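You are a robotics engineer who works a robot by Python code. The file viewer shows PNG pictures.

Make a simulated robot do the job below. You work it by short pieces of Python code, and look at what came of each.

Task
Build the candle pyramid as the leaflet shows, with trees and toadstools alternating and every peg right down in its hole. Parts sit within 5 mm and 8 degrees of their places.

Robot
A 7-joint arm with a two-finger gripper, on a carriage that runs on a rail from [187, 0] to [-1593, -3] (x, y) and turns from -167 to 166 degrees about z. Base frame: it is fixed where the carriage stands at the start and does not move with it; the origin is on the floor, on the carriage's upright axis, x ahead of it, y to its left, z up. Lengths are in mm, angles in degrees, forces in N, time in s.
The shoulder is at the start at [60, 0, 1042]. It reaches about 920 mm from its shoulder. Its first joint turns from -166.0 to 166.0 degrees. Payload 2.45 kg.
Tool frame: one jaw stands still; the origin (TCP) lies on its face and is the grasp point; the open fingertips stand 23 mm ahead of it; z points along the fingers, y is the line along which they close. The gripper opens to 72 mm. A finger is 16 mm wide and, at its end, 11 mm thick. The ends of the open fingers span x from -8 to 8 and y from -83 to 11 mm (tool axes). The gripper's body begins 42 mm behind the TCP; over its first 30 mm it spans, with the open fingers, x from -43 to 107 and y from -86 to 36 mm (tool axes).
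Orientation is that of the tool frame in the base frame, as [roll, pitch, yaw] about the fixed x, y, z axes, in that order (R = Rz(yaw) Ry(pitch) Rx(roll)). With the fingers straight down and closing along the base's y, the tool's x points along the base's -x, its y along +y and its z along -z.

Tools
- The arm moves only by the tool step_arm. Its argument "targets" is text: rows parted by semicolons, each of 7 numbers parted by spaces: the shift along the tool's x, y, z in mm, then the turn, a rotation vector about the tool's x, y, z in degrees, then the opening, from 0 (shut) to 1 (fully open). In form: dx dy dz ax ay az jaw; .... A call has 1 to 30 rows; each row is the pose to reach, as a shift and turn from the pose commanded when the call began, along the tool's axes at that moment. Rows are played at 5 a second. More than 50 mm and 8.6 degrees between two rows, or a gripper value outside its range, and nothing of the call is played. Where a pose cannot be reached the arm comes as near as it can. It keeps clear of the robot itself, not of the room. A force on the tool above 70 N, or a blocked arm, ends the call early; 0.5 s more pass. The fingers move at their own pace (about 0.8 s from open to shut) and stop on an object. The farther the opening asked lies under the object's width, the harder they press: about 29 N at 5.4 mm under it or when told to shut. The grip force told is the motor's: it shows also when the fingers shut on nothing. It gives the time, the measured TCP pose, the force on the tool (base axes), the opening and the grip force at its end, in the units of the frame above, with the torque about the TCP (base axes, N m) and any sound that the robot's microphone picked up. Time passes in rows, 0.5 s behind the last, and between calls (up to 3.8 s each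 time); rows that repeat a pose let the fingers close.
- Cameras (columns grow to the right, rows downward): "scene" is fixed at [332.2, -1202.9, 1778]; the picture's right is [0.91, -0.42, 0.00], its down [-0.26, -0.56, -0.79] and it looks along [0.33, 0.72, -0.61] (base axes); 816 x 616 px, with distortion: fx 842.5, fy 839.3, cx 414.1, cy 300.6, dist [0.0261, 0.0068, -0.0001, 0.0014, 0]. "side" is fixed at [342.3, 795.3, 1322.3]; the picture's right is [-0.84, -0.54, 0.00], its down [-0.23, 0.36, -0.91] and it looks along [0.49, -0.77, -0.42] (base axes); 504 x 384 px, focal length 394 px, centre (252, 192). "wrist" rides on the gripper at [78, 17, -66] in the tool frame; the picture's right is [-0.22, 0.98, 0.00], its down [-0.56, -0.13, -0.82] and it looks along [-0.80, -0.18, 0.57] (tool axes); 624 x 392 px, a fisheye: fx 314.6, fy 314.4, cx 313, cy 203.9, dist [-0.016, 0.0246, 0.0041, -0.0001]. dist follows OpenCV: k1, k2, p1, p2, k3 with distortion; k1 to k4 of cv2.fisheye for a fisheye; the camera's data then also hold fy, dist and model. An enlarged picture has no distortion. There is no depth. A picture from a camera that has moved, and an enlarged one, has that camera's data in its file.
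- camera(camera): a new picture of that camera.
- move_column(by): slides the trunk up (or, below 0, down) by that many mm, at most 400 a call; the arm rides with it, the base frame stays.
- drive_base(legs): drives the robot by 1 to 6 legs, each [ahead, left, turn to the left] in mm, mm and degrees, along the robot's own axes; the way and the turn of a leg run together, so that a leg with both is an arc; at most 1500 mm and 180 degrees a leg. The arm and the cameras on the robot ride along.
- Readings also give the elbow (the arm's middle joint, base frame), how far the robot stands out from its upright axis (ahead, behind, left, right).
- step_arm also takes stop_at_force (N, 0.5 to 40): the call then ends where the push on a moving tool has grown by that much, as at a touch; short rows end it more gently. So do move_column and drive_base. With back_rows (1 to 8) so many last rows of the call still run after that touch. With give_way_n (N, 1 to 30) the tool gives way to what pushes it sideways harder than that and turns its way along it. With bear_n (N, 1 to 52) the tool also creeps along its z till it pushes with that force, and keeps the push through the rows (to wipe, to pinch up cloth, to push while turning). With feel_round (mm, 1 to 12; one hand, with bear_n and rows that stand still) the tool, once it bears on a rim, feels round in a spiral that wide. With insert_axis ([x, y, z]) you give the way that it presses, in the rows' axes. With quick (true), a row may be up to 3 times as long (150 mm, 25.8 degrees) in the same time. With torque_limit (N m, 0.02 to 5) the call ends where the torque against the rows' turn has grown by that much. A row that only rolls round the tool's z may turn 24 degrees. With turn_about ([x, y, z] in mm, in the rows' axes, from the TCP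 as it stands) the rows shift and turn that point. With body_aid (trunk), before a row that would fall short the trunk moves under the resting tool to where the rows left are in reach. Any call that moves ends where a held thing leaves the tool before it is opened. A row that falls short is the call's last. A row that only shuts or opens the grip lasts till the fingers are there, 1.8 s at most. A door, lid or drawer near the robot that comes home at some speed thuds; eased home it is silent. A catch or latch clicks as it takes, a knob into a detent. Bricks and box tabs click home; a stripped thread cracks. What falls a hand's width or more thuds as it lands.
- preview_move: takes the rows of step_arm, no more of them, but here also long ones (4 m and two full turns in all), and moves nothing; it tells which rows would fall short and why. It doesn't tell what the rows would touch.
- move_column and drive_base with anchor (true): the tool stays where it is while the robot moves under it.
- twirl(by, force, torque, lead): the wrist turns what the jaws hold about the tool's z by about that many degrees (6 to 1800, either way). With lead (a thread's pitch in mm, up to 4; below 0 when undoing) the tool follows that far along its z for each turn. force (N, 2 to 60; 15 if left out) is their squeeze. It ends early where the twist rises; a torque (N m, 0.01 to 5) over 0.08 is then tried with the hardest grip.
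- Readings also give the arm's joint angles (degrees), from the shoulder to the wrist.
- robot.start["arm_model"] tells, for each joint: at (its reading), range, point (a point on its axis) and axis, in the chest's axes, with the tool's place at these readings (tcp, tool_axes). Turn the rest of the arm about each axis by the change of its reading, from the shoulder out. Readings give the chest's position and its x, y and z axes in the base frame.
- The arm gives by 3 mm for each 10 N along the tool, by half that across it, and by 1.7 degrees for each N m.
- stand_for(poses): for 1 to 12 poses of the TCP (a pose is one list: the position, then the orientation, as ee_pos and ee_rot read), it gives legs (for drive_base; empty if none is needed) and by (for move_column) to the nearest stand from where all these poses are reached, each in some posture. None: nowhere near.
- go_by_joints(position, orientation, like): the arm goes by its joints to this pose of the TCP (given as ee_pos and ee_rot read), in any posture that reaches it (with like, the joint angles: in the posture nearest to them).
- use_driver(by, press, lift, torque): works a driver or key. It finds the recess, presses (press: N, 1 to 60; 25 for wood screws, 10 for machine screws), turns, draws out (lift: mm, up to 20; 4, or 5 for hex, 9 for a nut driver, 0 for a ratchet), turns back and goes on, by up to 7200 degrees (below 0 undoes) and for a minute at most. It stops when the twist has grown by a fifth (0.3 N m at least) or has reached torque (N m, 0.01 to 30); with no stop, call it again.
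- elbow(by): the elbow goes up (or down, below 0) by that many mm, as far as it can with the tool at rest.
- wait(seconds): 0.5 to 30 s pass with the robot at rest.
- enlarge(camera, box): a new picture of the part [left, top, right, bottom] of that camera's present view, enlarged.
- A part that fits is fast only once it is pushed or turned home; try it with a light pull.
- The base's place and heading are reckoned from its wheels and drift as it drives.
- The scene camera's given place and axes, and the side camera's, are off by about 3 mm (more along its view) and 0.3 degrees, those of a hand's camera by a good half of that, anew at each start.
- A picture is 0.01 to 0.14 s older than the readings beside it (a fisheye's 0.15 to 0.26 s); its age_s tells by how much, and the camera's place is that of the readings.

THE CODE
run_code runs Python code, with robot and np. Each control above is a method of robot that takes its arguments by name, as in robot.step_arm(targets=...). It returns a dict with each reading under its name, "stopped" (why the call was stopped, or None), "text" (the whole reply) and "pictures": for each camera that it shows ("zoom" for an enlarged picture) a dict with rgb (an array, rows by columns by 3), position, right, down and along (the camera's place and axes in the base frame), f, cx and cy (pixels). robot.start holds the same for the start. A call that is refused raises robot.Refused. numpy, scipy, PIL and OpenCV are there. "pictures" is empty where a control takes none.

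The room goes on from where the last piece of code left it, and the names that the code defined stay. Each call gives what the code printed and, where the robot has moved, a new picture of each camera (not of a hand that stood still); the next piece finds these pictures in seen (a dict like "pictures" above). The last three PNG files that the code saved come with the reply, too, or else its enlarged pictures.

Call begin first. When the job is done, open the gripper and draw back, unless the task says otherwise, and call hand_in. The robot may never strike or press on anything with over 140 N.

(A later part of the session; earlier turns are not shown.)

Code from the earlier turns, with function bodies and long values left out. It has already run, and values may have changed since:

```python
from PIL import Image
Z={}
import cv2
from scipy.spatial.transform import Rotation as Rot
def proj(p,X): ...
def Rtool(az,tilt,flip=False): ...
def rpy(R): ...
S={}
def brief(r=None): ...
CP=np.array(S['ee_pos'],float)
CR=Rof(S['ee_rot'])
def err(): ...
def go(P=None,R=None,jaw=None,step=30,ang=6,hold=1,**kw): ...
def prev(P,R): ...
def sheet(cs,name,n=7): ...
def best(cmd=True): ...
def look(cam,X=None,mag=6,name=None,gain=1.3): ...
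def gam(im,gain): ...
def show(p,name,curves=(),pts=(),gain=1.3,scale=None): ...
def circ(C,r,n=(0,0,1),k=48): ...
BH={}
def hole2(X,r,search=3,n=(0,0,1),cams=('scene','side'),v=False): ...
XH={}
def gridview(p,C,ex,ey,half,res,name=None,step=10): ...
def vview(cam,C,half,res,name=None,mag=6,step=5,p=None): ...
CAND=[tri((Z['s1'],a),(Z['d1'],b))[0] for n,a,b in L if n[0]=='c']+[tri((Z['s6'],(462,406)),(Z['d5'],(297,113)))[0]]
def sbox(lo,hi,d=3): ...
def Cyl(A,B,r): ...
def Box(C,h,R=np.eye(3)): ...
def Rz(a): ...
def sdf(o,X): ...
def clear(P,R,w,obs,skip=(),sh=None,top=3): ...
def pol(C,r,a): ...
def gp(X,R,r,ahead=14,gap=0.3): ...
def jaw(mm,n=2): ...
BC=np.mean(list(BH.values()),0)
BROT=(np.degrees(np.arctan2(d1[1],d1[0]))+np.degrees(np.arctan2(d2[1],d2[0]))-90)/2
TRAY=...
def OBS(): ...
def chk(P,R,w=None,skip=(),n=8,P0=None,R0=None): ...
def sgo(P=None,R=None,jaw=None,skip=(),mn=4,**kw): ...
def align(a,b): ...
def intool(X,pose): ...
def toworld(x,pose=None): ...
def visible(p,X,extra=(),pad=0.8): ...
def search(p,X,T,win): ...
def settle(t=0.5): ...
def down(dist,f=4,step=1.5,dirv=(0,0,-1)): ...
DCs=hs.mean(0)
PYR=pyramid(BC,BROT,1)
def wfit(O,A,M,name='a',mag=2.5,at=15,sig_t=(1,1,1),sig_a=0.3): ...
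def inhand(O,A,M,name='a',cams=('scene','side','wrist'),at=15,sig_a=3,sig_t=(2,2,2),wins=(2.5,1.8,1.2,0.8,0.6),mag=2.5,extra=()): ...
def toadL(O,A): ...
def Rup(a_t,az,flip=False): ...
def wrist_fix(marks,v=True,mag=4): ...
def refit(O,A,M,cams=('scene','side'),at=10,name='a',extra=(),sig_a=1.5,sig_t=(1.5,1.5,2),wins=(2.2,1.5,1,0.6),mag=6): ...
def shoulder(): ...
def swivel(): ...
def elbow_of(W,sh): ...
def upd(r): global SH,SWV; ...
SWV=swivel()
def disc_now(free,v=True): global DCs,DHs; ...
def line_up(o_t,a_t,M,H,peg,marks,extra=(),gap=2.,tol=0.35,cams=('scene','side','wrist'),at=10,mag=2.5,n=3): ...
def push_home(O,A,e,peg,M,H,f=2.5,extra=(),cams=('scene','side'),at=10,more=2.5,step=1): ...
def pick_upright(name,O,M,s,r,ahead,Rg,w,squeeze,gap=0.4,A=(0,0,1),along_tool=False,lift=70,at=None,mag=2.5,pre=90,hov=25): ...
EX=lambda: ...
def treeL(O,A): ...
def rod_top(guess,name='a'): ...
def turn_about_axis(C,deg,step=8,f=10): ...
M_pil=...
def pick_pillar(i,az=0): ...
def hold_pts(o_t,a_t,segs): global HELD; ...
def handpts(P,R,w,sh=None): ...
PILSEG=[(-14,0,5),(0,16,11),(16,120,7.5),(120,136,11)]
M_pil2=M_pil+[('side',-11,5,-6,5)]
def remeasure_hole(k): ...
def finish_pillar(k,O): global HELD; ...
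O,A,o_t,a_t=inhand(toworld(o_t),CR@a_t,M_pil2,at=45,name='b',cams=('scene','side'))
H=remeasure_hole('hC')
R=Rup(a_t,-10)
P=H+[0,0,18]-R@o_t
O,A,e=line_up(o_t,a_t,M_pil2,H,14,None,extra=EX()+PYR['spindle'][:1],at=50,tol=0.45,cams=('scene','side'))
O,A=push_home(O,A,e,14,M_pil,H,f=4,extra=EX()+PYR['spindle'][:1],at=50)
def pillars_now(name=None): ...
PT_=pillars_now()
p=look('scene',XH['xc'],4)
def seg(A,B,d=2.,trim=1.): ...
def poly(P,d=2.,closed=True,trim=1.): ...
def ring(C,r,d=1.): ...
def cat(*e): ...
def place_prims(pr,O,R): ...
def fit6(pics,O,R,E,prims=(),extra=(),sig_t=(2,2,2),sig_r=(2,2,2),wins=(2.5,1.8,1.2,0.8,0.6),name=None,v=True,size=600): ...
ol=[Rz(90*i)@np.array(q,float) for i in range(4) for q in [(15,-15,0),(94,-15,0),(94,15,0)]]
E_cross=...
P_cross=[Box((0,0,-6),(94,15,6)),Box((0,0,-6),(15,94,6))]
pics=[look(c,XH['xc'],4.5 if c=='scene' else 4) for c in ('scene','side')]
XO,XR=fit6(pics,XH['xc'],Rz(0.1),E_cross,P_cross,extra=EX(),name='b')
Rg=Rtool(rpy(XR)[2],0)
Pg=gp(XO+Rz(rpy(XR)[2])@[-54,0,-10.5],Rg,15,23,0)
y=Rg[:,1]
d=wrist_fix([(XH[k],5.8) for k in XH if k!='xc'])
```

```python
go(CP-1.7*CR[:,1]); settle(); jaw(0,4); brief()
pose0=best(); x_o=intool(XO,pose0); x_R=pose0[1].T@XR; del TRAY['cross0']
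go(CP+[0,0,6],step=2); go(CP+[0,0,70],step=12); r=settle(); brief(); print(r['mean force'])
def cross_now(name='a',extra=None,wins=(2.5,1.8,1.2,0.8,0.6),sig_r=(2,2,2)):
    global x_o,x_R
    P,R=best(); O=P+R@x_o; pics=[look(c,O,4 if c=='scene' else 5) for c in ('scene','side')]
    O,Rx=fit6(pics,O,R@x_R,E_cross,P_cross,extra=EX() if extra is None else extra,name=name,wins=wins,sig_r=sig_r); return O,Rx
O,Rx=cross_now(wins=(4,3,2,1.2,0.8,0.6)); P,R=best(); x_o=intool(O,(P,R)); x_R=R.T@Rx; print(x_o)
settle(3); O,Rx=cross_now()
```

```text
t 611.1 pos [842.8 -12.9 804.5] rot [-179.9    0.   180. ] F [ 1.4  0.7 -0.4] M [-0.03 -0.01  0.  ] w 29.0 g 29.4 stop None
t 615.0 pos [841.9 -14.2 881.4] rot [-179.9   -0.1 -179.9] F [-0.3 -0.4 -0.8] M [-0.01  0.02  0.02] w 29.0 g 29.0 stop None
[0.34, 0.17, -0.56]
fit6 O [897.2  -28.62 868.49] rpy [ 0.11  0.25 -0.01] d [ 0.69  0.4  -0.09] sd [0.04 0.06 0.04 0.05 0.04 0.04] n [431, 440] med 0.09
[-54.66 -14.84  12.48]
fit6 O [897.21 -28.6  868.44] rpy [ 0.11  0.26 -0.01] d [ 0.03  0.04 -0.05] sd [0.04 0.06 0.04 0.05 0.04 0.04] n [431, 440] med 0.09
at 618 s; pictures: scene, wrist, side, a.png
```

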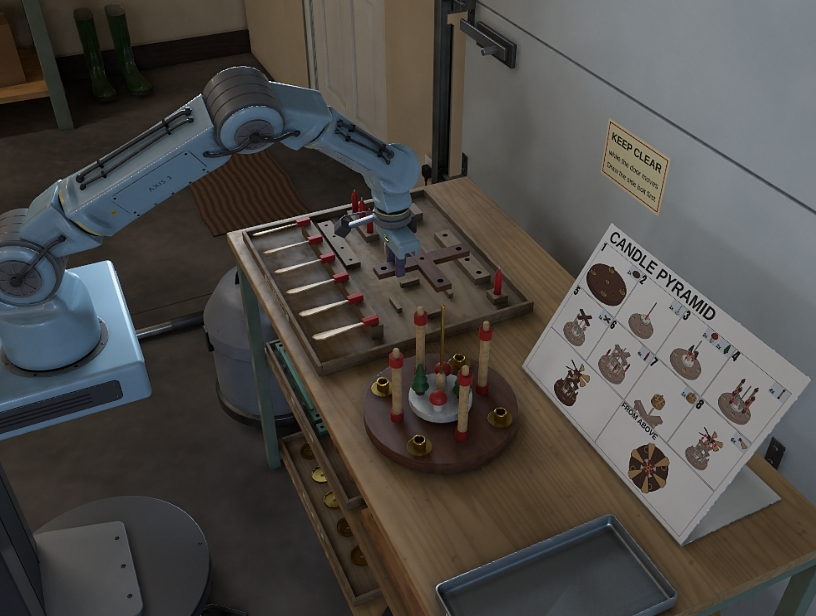

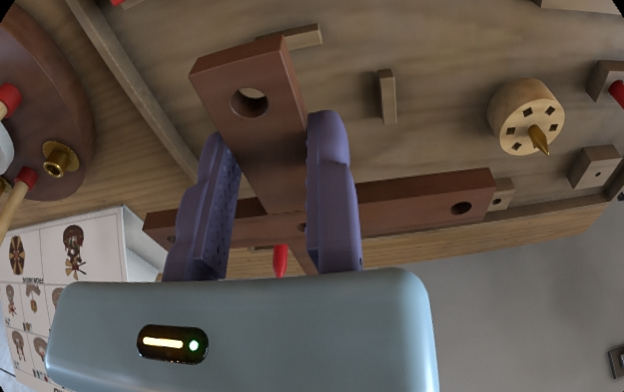

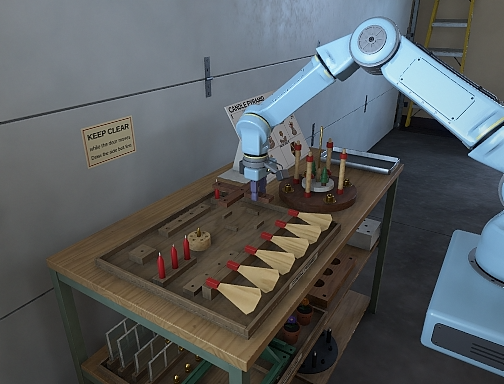

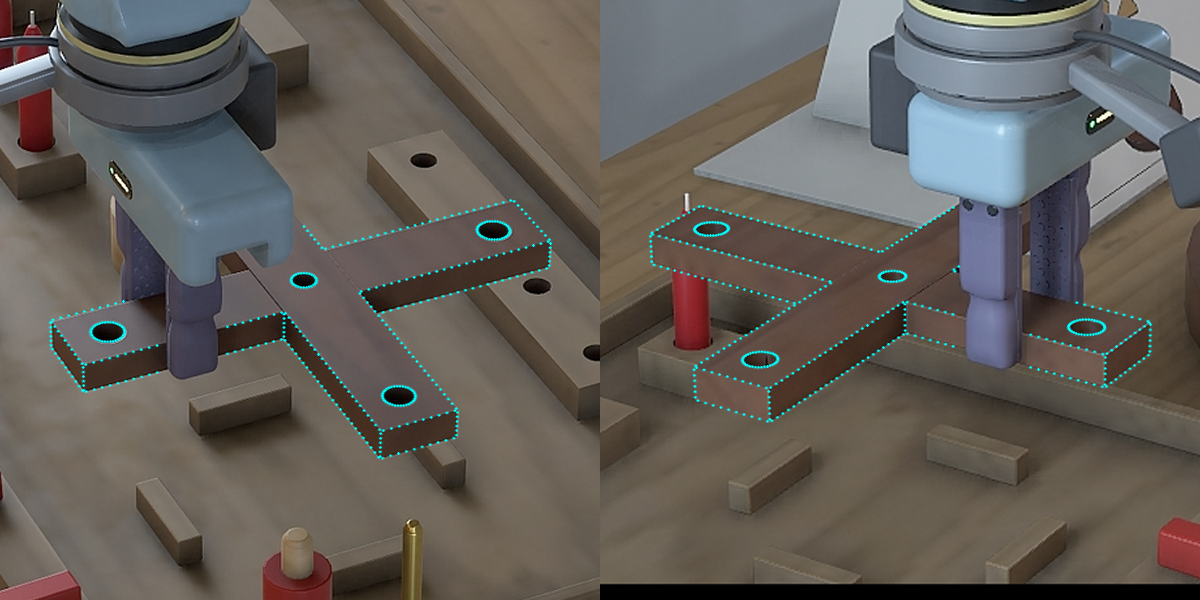

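```python
HELD=np.vstack([sbox((-94,-15,-12),(94,15,0),4),sbox((-15,-94,-12),(15,94,0),4)])@x_R.T+x_o
Rt=Rz(BROT); R=Rt@x_R.T; Ot=np.array([792.95,-319.3,1015.]); P=Ot-R@x_o
sgo([CP[0]-20,CP[1]+10,1060],step=20); sgo([P[0],P[1],1060],R,step=25); settle(); sgo(P,step=10,mn=3); settle()
O,Rx=cross_now(); print(S['joint angles'],SWV)
rod_top(np.r_[DCs[:2],995.],'b')
```

```text
fit6 O [ 792.54 -318.86 1014.76] rpy [ 0.1   0.31 -0.06] d [ 0.34  0.58 -0.09] sd [0.04 0.06 0.03 0.04 0.03 0.04] n [418, 505] med 0.11
[47.5, 40.8, 26.6, 82.0, -39.7, 72.8, -37.5] 18.030197040387016
at 627 s; pictures: scene, wrist, side, a.png, b.png
```

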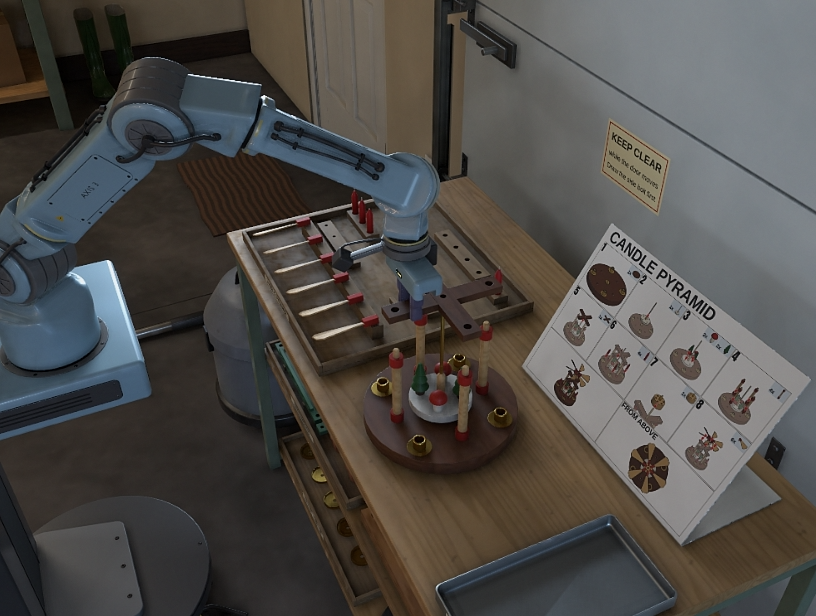

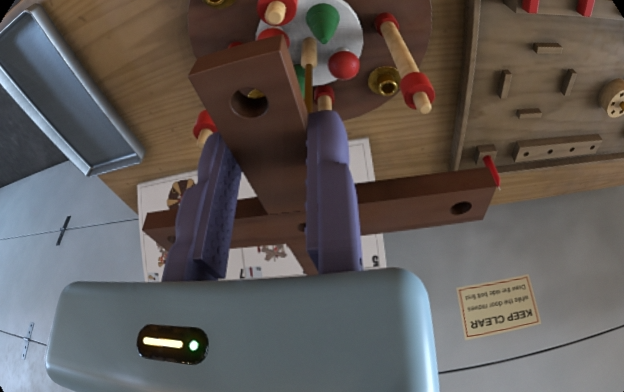

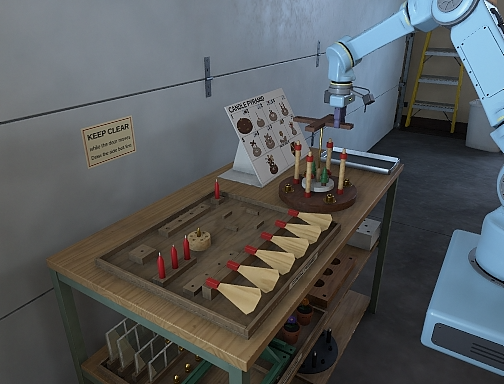

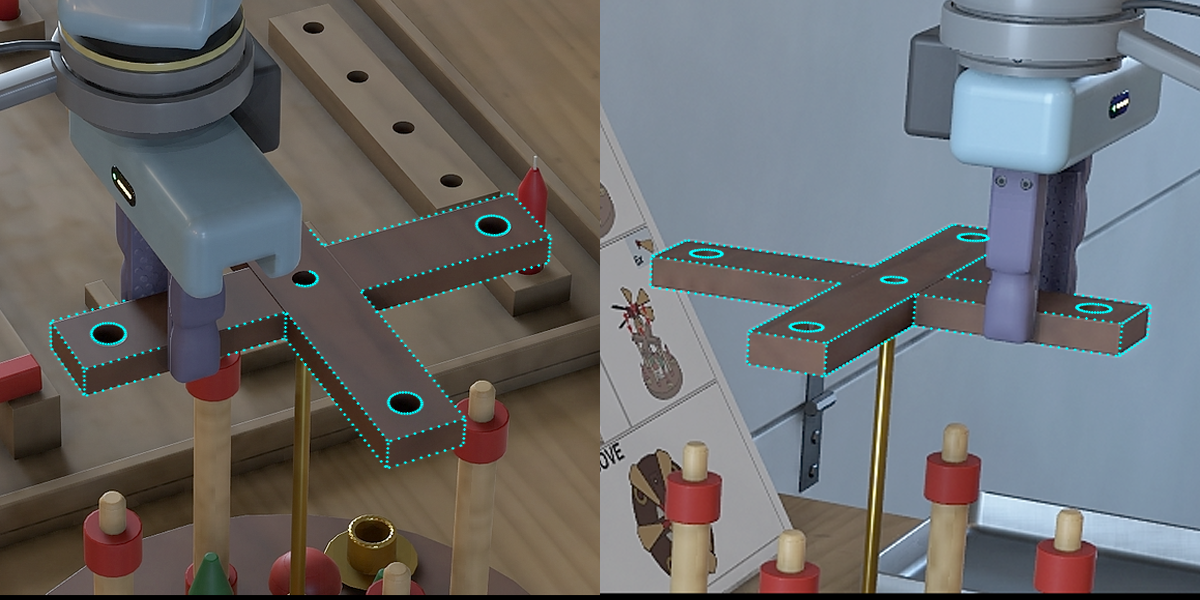

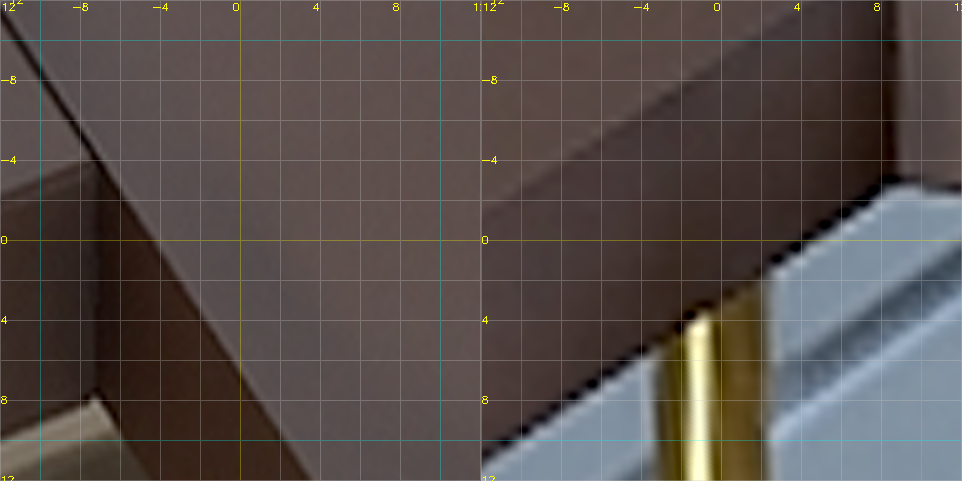

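```python
def move_obj(O,Rx,O2,R2,**kw):
    dR=R2@Rx.T; return go(np.array(O2)+dR@(CP-O),dR@CR,**kw)
Ot=np.array([793.05,-319.25,1013.]); move_obj(O,Rx,Ot,Rt); settle()
r=down(22,3,step=2); 
if not r['stopped']:
    r=down(38,3,step=3.5); settle(); brief()
    O,Rx=cross_now()
    for k,a in (('hB',0),('hA',90),('hC',180),('hD',270)): print(k,O+Rx@(Rz(a)@[78,0,0]-[0,0,12])-PT_[k]-[0,0,5])
```

```text
went 22.85 F [0.2, 0.0, -0.4] stop None
went 39.21 F [0.0, 0.2, -1.2] stop None
t 633.8 pos [ 739.5 -305.2  964.6] rot [-179.8    0.3 -179.8] F [ 1.5  0.3 -1.5] M [0.01 0.05 0.01] w 29.0 g 29.0 stop None
fit6 O [ 792.92 -319.67  952.65] rpy [-0.12 -0.05 -0.06] d [-0.73  0.    0.36] sd [0.04 0.06 0.03 0.04 0.04 0.04] n [406, 480] med 0.11
hB [ 0.09 -0.51  2.56]
hA [-0.11 -0.28  2.63]
hC [-0.33 -1.05  2.15]
hD [ 0.32 -0.14  3.05]
at 634 s; pictures: scene, wrist, side, a.png
```

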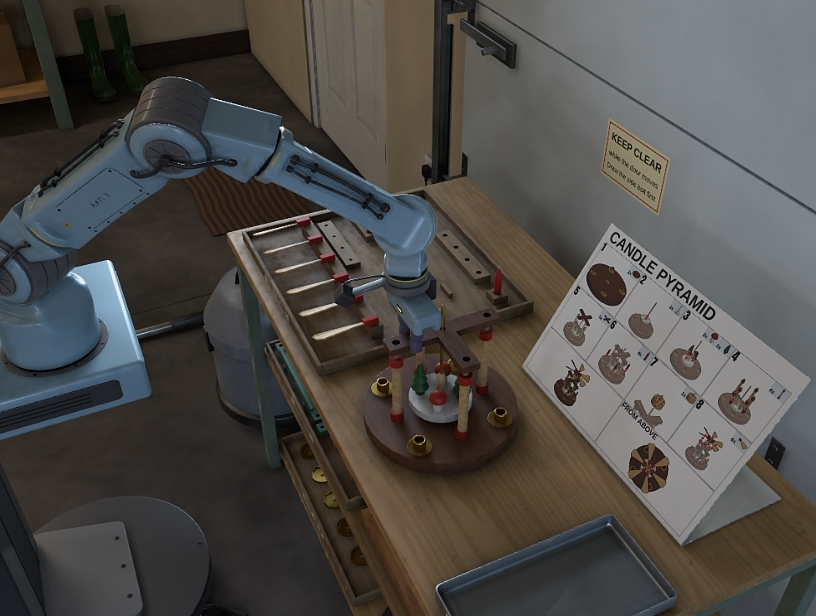

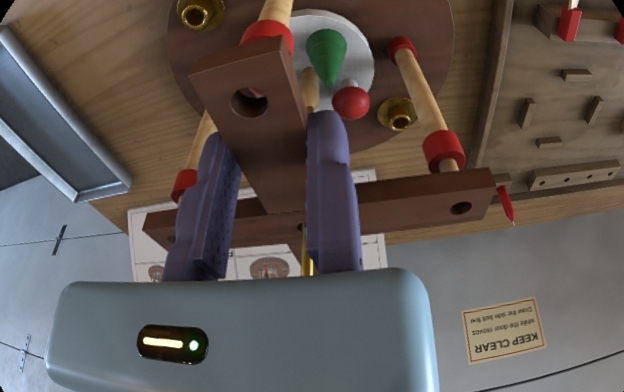

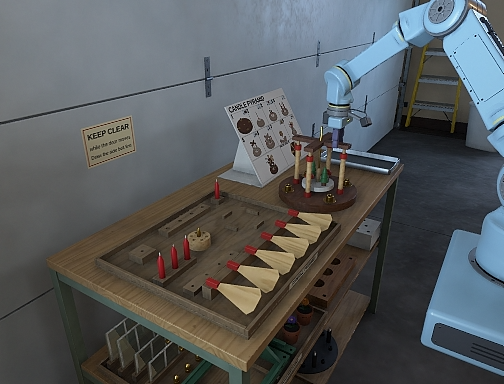

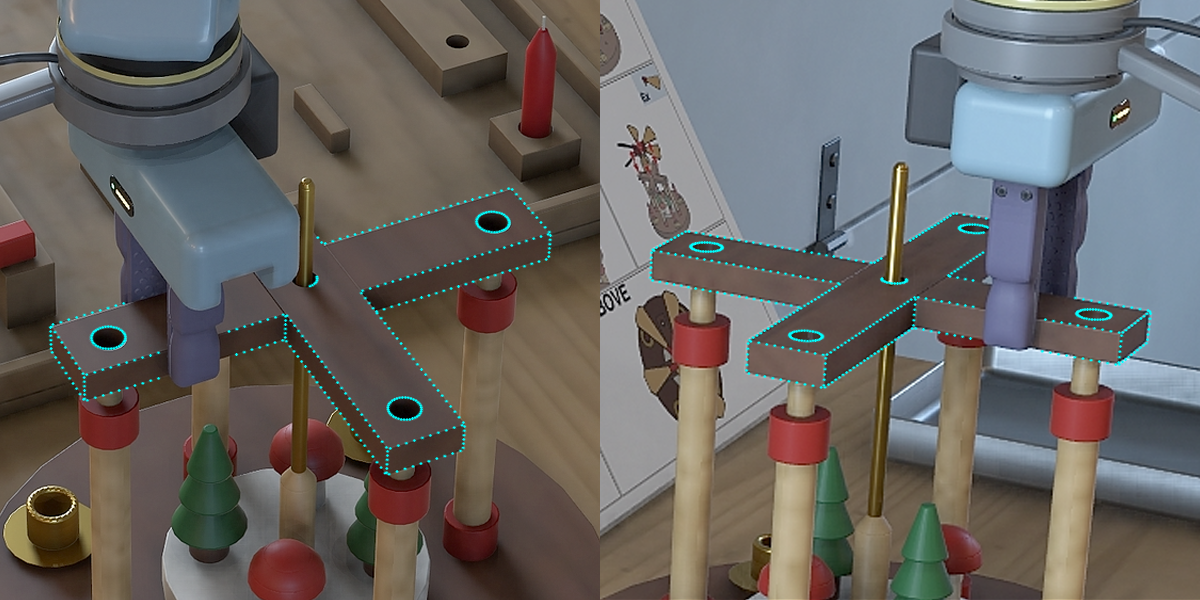

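```python
move_obj(O,Rx,[793.0,-319.2,952.0],Rz(-0.24)); settle(); O,Rx=cross_now()
r=down(19,5,step=1); r=settle(); print(r['mean force']); brief(); O,Rx=cross_now()
```

```text
fit6 O [ 793.25 -319.16  952.27] rpy [-0.08  0.01 -0.54] d [-0.44  0.58  0.36] sd [0.04 0.06 0.03 0.04 0.04 0.04] n [409, 478] med 0.11
  >> stopped in row 19: the force on the tool changed by as much as was asked; the commanded pose now lies on the row's line, as far along as the tool got
went 17.17 F [-0.7, 0.3, 0.4] stop stopped in row 19: the force on the tool changed by as much as was asked; the commanded pose now lies on the row's line, as far along as the tool got
[0.22, -0.08, 0.55]
t 640.0 pos [ 739.8 -303.5  948.3] rot [-179.8    0.2  179.7] F [ 0.4 -0.5  0. ] M [ 0.07 -0.03  0.  ] w 29.0 g 28.5 stop None
fit6 O [ 793.38 -318.43  935.62] rpy [ 0.05 -0.01 -0.52] d [-0.53  0.24  0.52] sd [0.05 0.06 0.04 0.05 0.04 0.04] n [337, 414] med 0.1
at 640 s; pictures: scene, wrist, side, a.png
```

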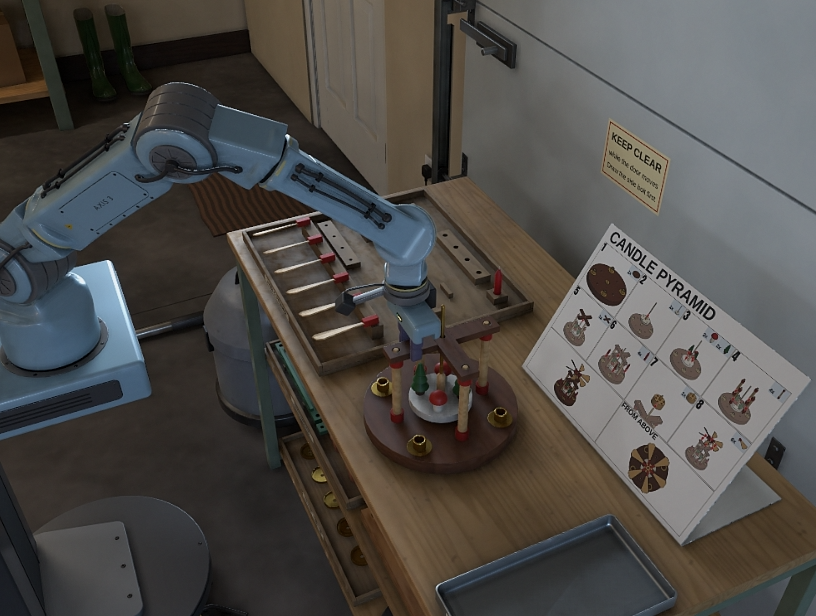

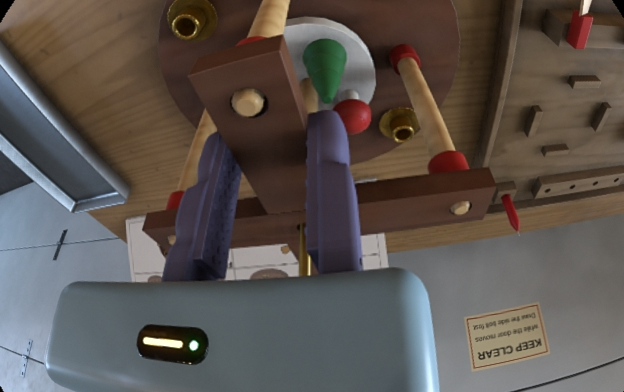

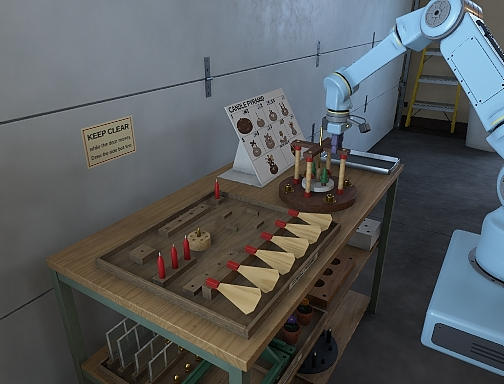

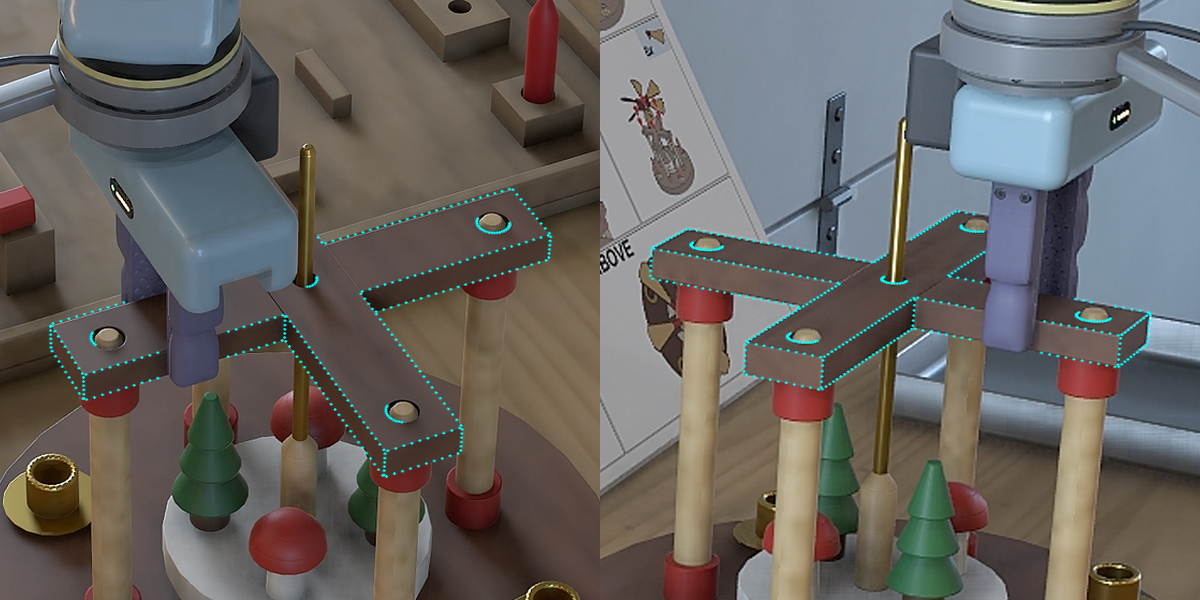

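```python
HELD=None; jaw(38,3); go(CP+1.5*CR[:,1]); go(CP+[-5,0,70],step=12); sgo((620,-100,1120),Rtool(0,10)); settle()
pics=[look(c,O,4 if c=='scene' else 5) for c in ('scene','side')]
XO,XR=fit6(pics,O,Rx,E_cross,P_cross,extra=EX(),name='a'); PYR['cross']=place_prims(P_cross,XO,XR)
M_cand=[('side',20,7,57,7),('side',59,6.7,68,2.2)]
CO=[]
for i in range(4):
    X=np.r_[CAND[i][:2],770.]; ex=[o for k in range(4) if k!=i for o in TRAY['C%d'%(k+1)]]
    O,A=refit(X,[0,0,1],M_cand,at=40,sig_a=2,extra=ex,name='b'); CO.append((O,A)); print('   wick',CAND[i]-(O+77.3*A))
CUPS=[np.r_[pol(BC,102,BROT+45+90*i),806.3] for i in range(4)]
p=look('scene',BC+[0,0,10],3.5); show(p,'c',[circ(c,r) for c in CUPS for r in (7.4,10.2)])
```

```text
fit6 O [ 793.4  -318.69  935.48] rpy [ 0.04  0.05 -0.5 ] d [ 0.02 -0.26 -0.14] sd [0.04 0.06 0.03 0.04 0.04 0.03] n [478, 484] med 0.11
fit O [891.58 301.41 770.59] tilt [0.   0.02] d [-0.01  0.21  0.59] sd [0.22 0.29 0.29 0.35 0.32] n [60, 60] med 0.08
   wick [ 0.01 -0.24 -0.37]
fit O [891.59 259.38 770.48] tilt [0.1 0. ] d [-0.19 -0.08  0.48] sd [0.22 0.32 0.3  0.39 0.32] n [60, 60] med 0.14
   wick [ 0.05  0.08 -0.8 ]
fit O [891.74 217.24 770.62] tilt [-0.    0.16] d [-0.08  0.32  0.62] sd [0.22 0.32 0.29 0.39 0.32] n [60, 60] med 0.14
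   wick [ 0.09 -0.53 -0.74]
fit O [1032.29  -88.09  770.49] tilt [-0.03 -0.03] d [ 0.52 -0.12  0.49] sd [0.21 0.29 0.28 0.37 0.3 ] n [60, 60] med 0.08
   wick [-0.48  0.16 -0.1 ]
at 647 s; pictures: scene, wrist, side, a.png, b.png, c.png
```

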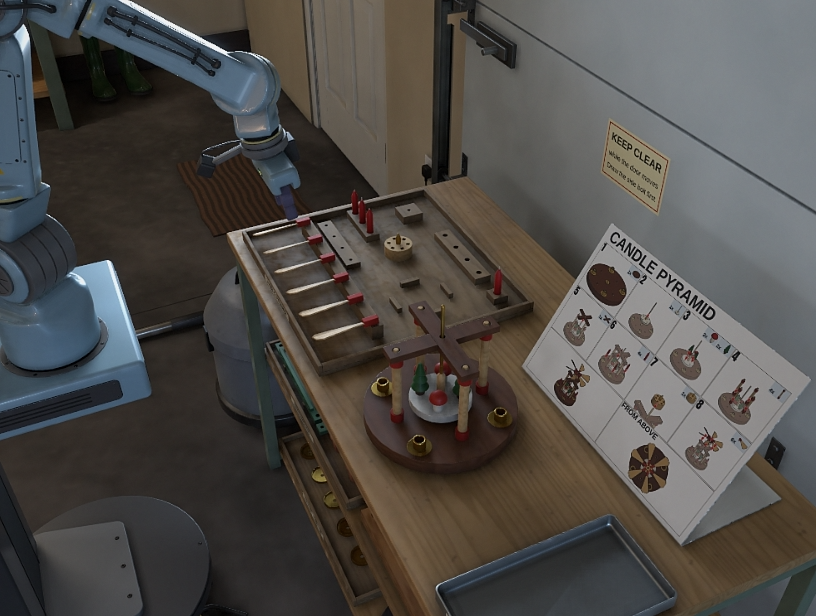

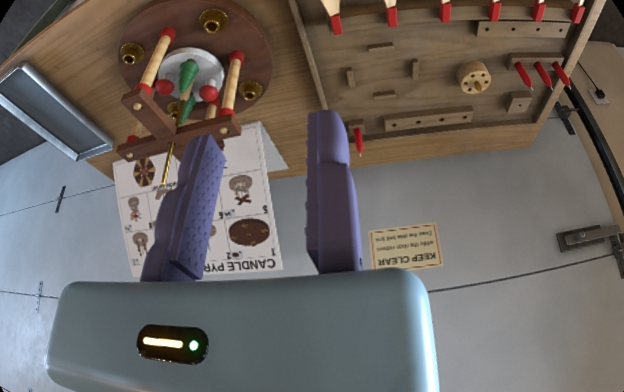

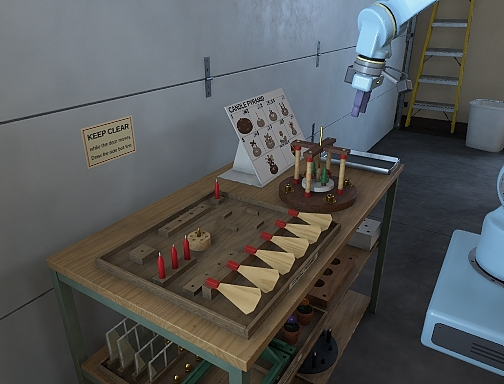

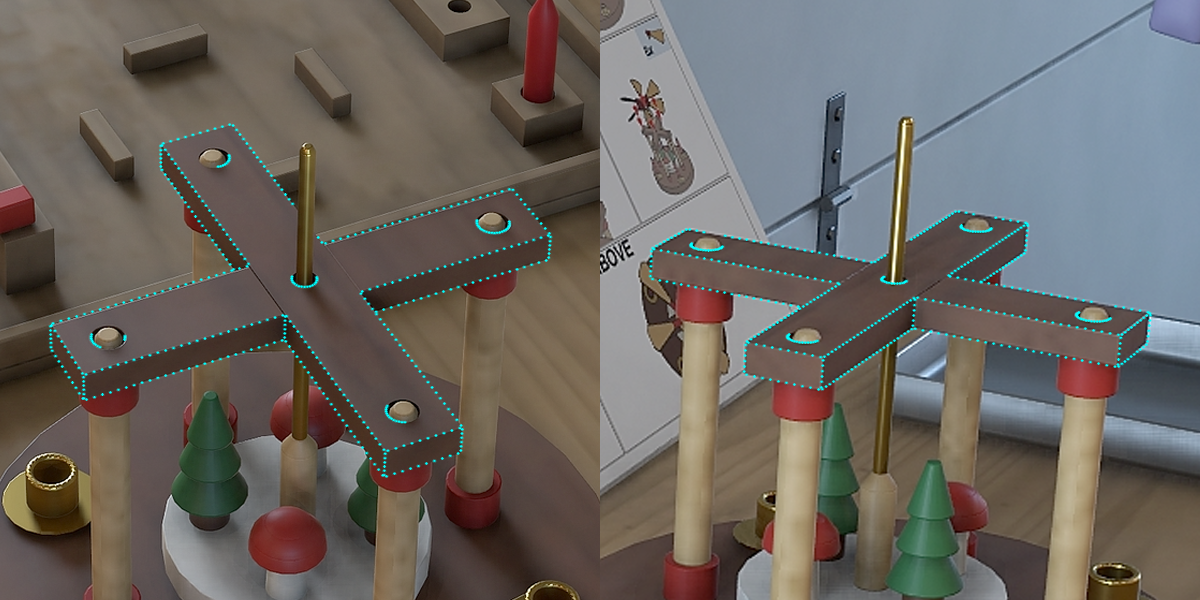

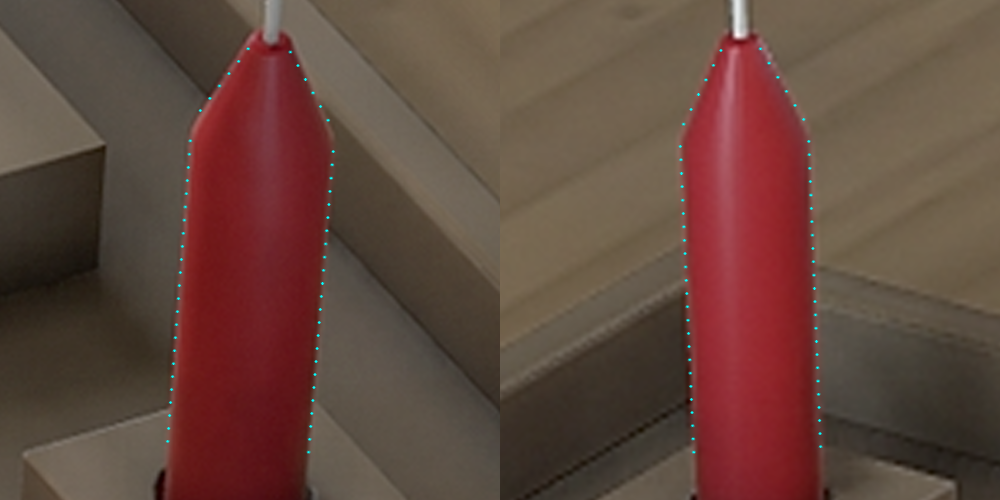

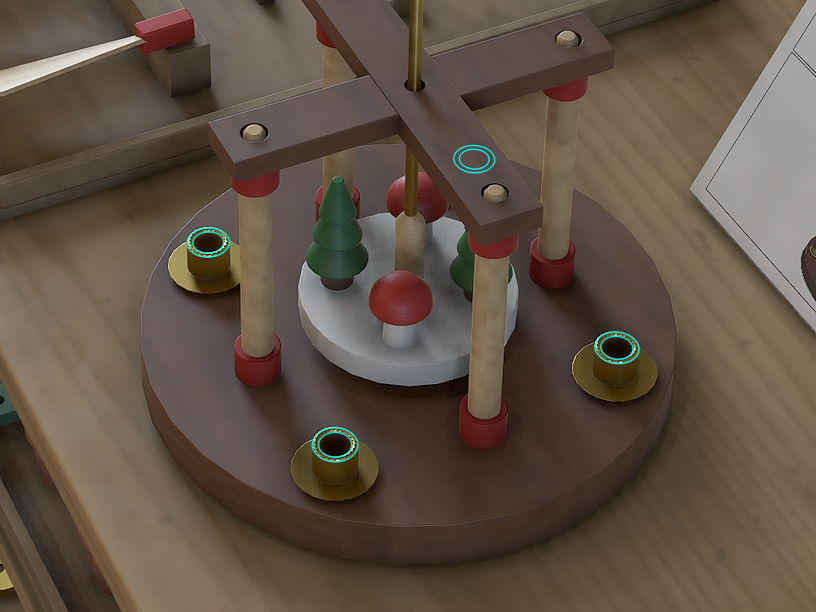

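```python
def scan2(X,r,ahead,w,tls,azs,sh,dmax,top=4,obs=None,sw=0):
    global SWV
    s0=SWV; SWV=sw; obs=obs or OBS(); res=[]
    for tl in tls:
        for az in azs:
            R=Rtool(az,tl); P=gp(X,R,r,ahead,0)
            if np.linalg.norm(P-181.6*R[:,2]-sh)>dmax: continue
            d,c=clear(P,R,w,obs,sh=sh,top=8); c=[x for x in c if not(x[1] in('fix','mov') and x[2] in('cups','base'))]
            res.append((c[0][0] if c else 30,tl,az,d,c[:2]))
    SWV=s0; res.sort(key=lambda r:-r[0])
    for r_ in res[:top]: print('   ',r_)
sh0=np.array([244.3,0.3,1107.]); sh1=np.array([184.3+60*np.cos(np.radians(30)),-30,1107.])
X=np.r_[CUPS[3][:2],790+52]
for sh,dm in ((sh0,724),(sh0,729),(sh1,722)):
    print(sh,dm); scan2(X,7,15,22,(-8,-5,-3,0,3,5,8,12),range(30,125,5),sh,dm)
print('cup0'); scan2(np.r_[CUPS[0][:2],842],7,15,22,(0,10,20,30),range(-170,0,10),sh0,715,top=8)
print('cup1'); scan2(np.r_[CUPS[1][:2],842],7,15,22,(0,15,30),range(-90,10,10),sh0,715)
print('cup2'); scan2(np.r_[CUPS[2][:2],842],7,15,22,(0,15,30),range(-30,90,10),sh0,715)
```

```text
[ 244.3    0.3 1107. ] 724
    (5.9, -5, 90, 722, [(5.9, 'body', 'cross'), (10.6, 'body', 'pil_hB')])
    (5.2, -5, 85, 723, [(5.2, 'body', 'cross'), (11.0, 'body', 'pil_hB')])
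    (3.9, -5, 95, 722, [(3.9, 'body', 'cross'), (9.9, 'body', 'pil_hB')])
    (2.3, 12, 45, 723, [(2.3, 'cam', 'cross'), (2.9, 'ring', 'cross')])
[ 244.3    0.3 1107. ] 729
    (9.4, -3, 90, 726, [(9.4, 'body', 'cross'), (13.7, 'body', 'pil_hB')])
    (8.7, -3, 85, 726, [(8.7, 'body', 'cross'), (14.0, 'body', 'pil_hB')])
    (8.0, -3, 80, 727, [(8.0, 'body', 'cross'), (13.7, 'body', 'pil_hB')])
    (7.9, -3, 70, 728, [(7.9, 'body', 'cross'), (12.2, 'body', 'pil_hB')])
[ 236.26  -30.   1107.  ] 722
    (13.6, 0, 60, 722, [(13.6, 'body', 'cross'), (13.7, 'cam', 'cross')])
    (13.6, 3, 60, 722, [(13.6, 'body', 'cross'), (13.9, 'ring', 'cross')])
    (12.9, 0, 65, 722, [(12.9, 'body', 'cross'), (16.3, 'body', 'cross')])
    (12.5, 0, 70, 722, [(12.5, 'body', 'cross'), (16.0, 'ring', 'cross')])
cup0
    (26.2, 30, -120, 703, [(26.2, 'body', 'cross'), (29.8, 'body', 'pil_hA')])
    (24.5, 20, -140, 714, [(24.5, 'body', 'cross'), (28.9, 'body', 'pil_hA')])
    (23.3, 20, -130, 704, [(23.3, 'body', 'cross'), (27.3, 'body', 'pil_hA')])
    (18.7, 10, -160, 703, [(18.7, 'body', 'cross'), (21.2, 'body', 'cross')])
    (18.3, 10, -170, 705, [(18.3, 'ring', 'cross'), (21.0, 'body', 'cross')])
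    (17.1, 30, -110, 687, [(17.1, 'body', 'cross'), (18.3, 'body', 'pil_hA')])
    (16.4, 10, -150, 699, [(16.4, 'body', 'cross'), (20.0, 'body', 'pil_hA')])
    (15.3, 10, -140, 695, [(15.3, 'body', 'cross'), (19.0, 'body', 'pil_hA')])
cup1
    (32.0, 30, -50, 461, [(32.0, 'cam', 'B5'), (33.9, 'body', 'cross')])
    (31.4, 30, -70, 484, [(31.4, 'cam', 'B5'), (32.4, 'body', 'cross')])
    (31.3, 30, -60, 472, [(31.3, 'cam', 'B5'), (37.5, 'body', 'cross')])
    (30.9, 30, -40, 454, [(30.9, 'body', 'cross'), (35.7, 'cam', 'B5')])
cup2
    (38.3, 30, 30, 590, [(38.3, 'body', 'cross'), (38.4, 'body', 'cross')])
    (34.8, 30, 40, 607, [(34.8, 'body', 'cross'), (39.4, 'mov', 'pil_hD')])
    (33.0, 30, 20, 574, [(33.0, 'body', 'cross'), (34.6, 'body', 'pil_hC')])
    (31.8, 30, 50, 624, [(31.8, 'body', 'cross'), (36.7, 'body', 'pil_hD')])
at 647 s; pictures: none, as the robot has not moved
```

```python
z0=S['trunk travel left (down, up)'][1]; r=upd(robot.move_column(by=64)); CP=CP+[0,0,z0-S['trunk travel left (down, up)'][1]]; settle(); print(S['trunk travel left (down, up)'],S['chest position'],best(False)[0]-CP)
def pick_candle(i,Rg,s=52,ahead=15):
    name='C%d'%(i+1); O,A=CO[i]; y=Rg[:,1]; Pg=gp(O+s*A,Rg,7,ahead,0); bk=-Rg[:,2]
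    sgo(Pg+2.5*y+[0,0,95],Rg,jaw=24/72,ang=6); settle(); sgo(Pg+2.5*y+[0,0,25],mn=1.5,skip=(name,)); settle(); sgo(Pg+2*y,skip=(name,),mn=1.5,step=6); settle()
    O1,A1,p=wfit(O,A,M_cand,at=40,mag=2.2); ct=intool(O1+s*A1,p['pose']); print('  in tool',ct,S['joint angles'])
    if abs(ct[1]+9)>2: raise Exception('unexpected offset')
    go(CP+(ct[1]+7.2)*y); settle(); jaw(9,3); brief()
    if S['grip_force']<4: raise Exception('no grip')
    pose=best(); TRAY.pop(name); o_t,a_t=intool(O,pose),pose[1].T@A
    r=down(22,6,step=2.5,dirv=(0,0,1))
    if r['stopped']: raise Exception('stuck')
    go(CP+[0,0,65],step=15); settle()
    return o_t,a_t
o_t,a_t=pick_candle(2,Rtool(0,-3.5))
O,A,o_t,a_t=inhand(toworld(o_t),CR@a_t,M_cand+[('side',5,7,20,7)],at=30,name='b',cams=('scene','side')); print(o_t,a_t)
ims=[vview(c,O,15,0.06) for c in ('scene','side')]; sheet(ims,'c',2)
```

```text
>> out of reach, approached as far as the arm can: row 1
[-590.0, 0.0] [184.0, -0.8, 1107.2] [-0.19 -0.87 -0.35]
fit O [891.9  217.04 770.75] tilt [0.01 0.13] d [ 0.16 -0.2   0.13] sd [0.64 0.31 0.65 0.23 0.29] n [41] med 0.02
  in tool [ 0.47 -9.44 15.83] [-10.5, 78.2, 24.9, 46.2, -47.4, 74.0, 9.4]
t 659.3 pos [893.2 224.  838.5] rot [-179.8   -3.2 -179.8] F [0.2 1.2 0.6] M [ 0.    0.   -0.01] w 12.7 g 17.1 stop None
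went 22.81 F [0.3, -0.4, -0.2] stop None
fit O [891.7  217.89 857.94] tilt [-0.02 -0.23] d [-0.01  0.02  0.21] sd [0.13 0.19 0.63 0.33 0.26] n [53, 59] med 0.05
[-2.16 -6.47 67.34] [ 0.06 -0.01 -1.  ]
at 664 s; pictures: scene, wrist, side, a.png, b.png, c.png
```

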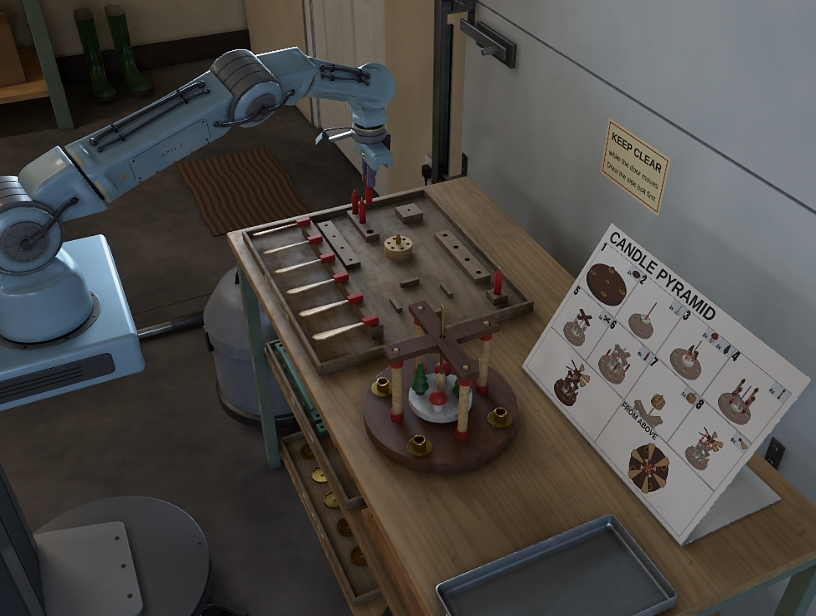

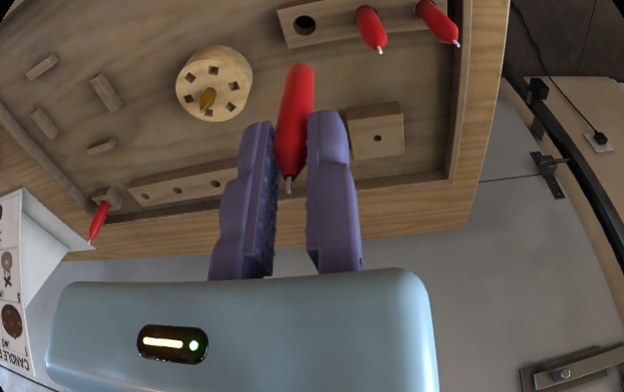

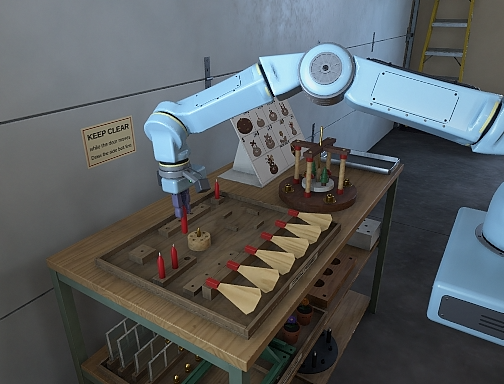

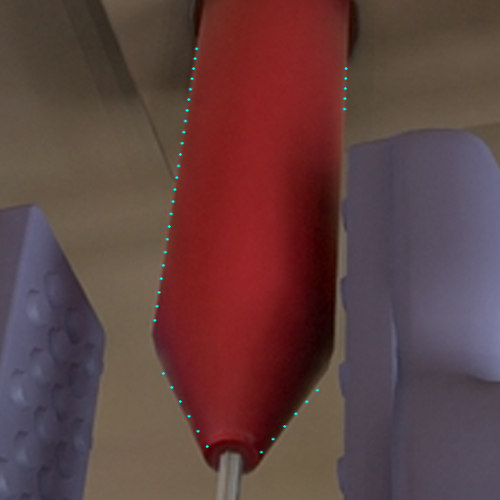

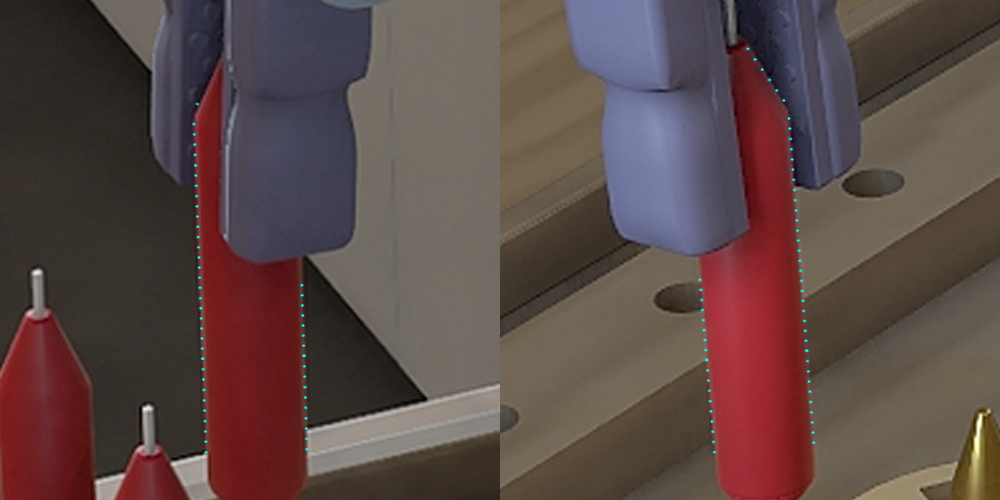

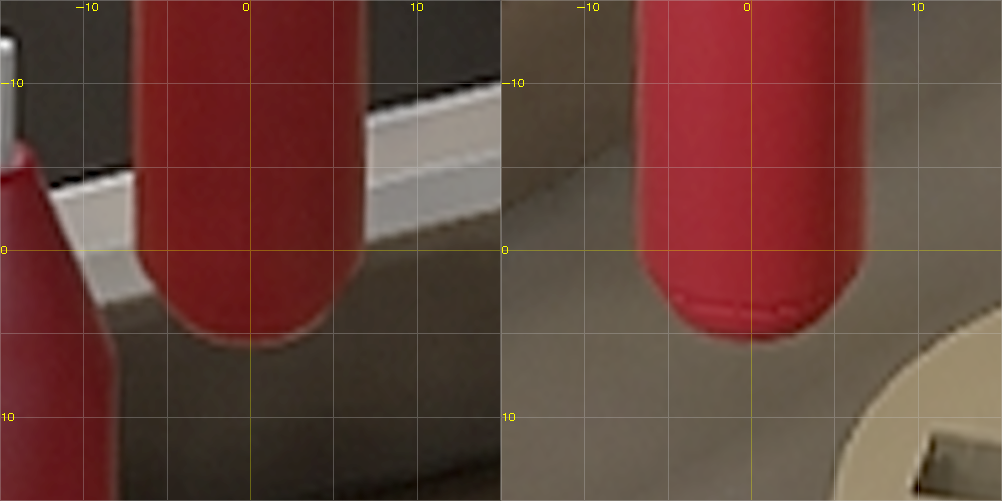

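```python
def Rup(a_t,az,flip=False):
    th=np.degrees(np.arctan2(-a_t[0],-a_t[2])); R0=Rtool(az,th,flip); return align(R0@a_t,[0,0,1])@R0
M_cand2=M_cand+[('side',2,7,20,7),('rim',-2.4,5.5,-55,55)]
CSEG=[(-2.4,58,7)]
hold_pts(o_t,a_t,CSEG)
H=CUPS[3]; R=Rup(a_t,88); P=H+[0,0,2.4+3]-R@o_t
print(P,clear(P,R,14,OBS(),top=5),clear(P-[0,0,20],R,22,OBS(),top=6))
sgo((800,100,1030),Rup(a_t,10)); sgo((680,-200,1040),Rup(a_t,45)); settle(); print(S['joint angles'],SWV)
sgo((700,-385,1025),R); settle(); print(S['joint angles'],SWV,S['elbow'])
top_=np.array([P[0],P[1],1016]); print(chk(top_,R),prev(top_,R)); print(chk(P,R,P0=top_,R0=R))
```

```text
[ 858.11 -389.88  879.01] (722, [(2.8, 'held', 'cups'), (9.3, 'body', 'cross'), (14.1, 'body', 'pil_hB'), (17.6, 'body', 'pil_hB'), (19.3, 'body', 'pil_hB')]) (724, [(-3.3, 'held', 'cups'), (1.0, 'held', 'base'), (8.1, 'body', 'cross'), (12.9, 'body', 'pil_hB'), (15.8, 'ring', 'cross'), (16.4, 'body', 'pil_hB')])
[51.1, 35.6, 38.4, 108.2, -48.0, 56.8, -54.7] 21.211267830063708
[62.9, 50.3, 41.0, 83.7, -58.3, 68.8, -118.7] 30.122995108530635 [418.1, -281.8, 1345.0]
(727, (11.7, 'held', 'pil_hD', np.float64(0.6))) every row is in reach
(725, (2.8, 'held', 'cups', np.float64(1.0)))
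at 672 s; pictures: scene, wrist, side
```

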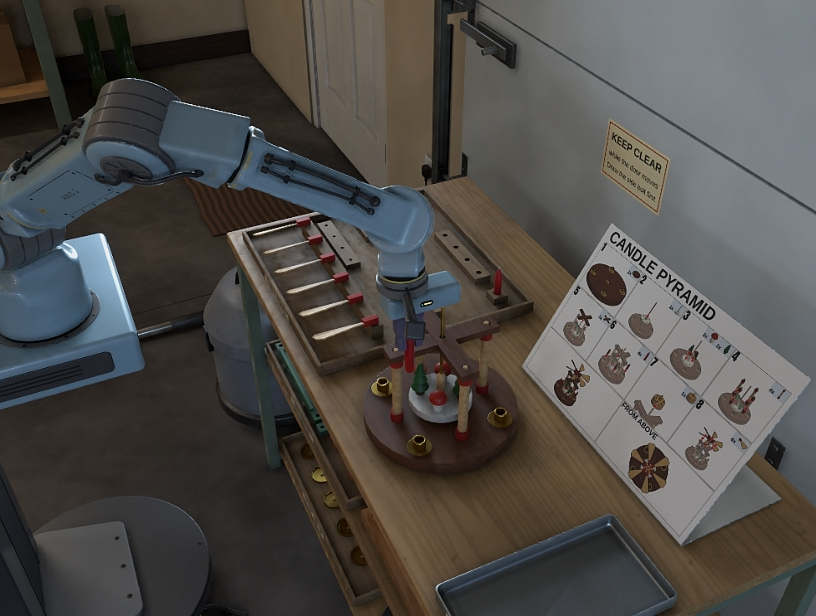

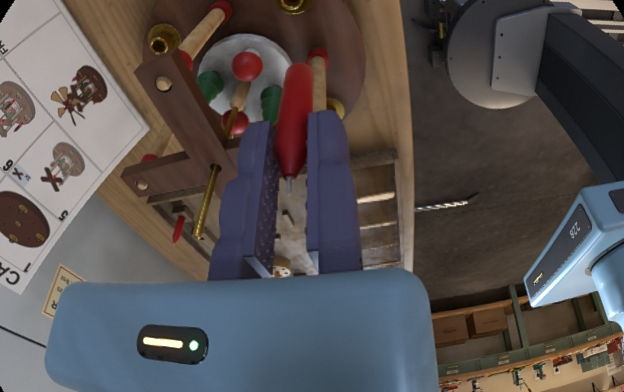

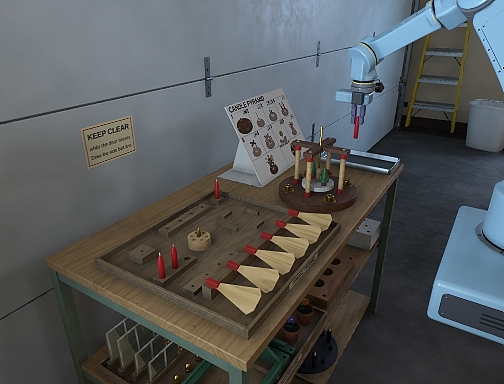

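```python
sgo((820,-390,1022),R,step=15); sgo(top_,R,step=6); settle(); print(err(),S['joint angles'],SWV)
sgo([P[0],P[1],915],R,step=8,stop_at_force=5); settle(); print(err(),S['joint angles'],SWV,S['elbow'])
look('scene',(830,-360,940),4,'a'); look('side',(830,-360,960),4.5,'b'); show(Z['b'],'b',scale=2)
```

```text
(array([-0.45, -1.35, -0.61]), array([ 0.  , -0.1 ,  0.03])) [38.6, 71.8, 31.6, 29.1, -62.8, 97.9, -141.1] 29.3540269461305
(array([-0.31, -0.72, -0.7 ]), array([0.01, 0.1 , 0.02])) [39.8, 77.8, 31.9, 34.3, -60.3, 84.8, -133.1] 32.47783162046853 [567.5, -246.4, 1161.1]
at 683 s; pictures: scene, wrist, side, a.png, b.png
```

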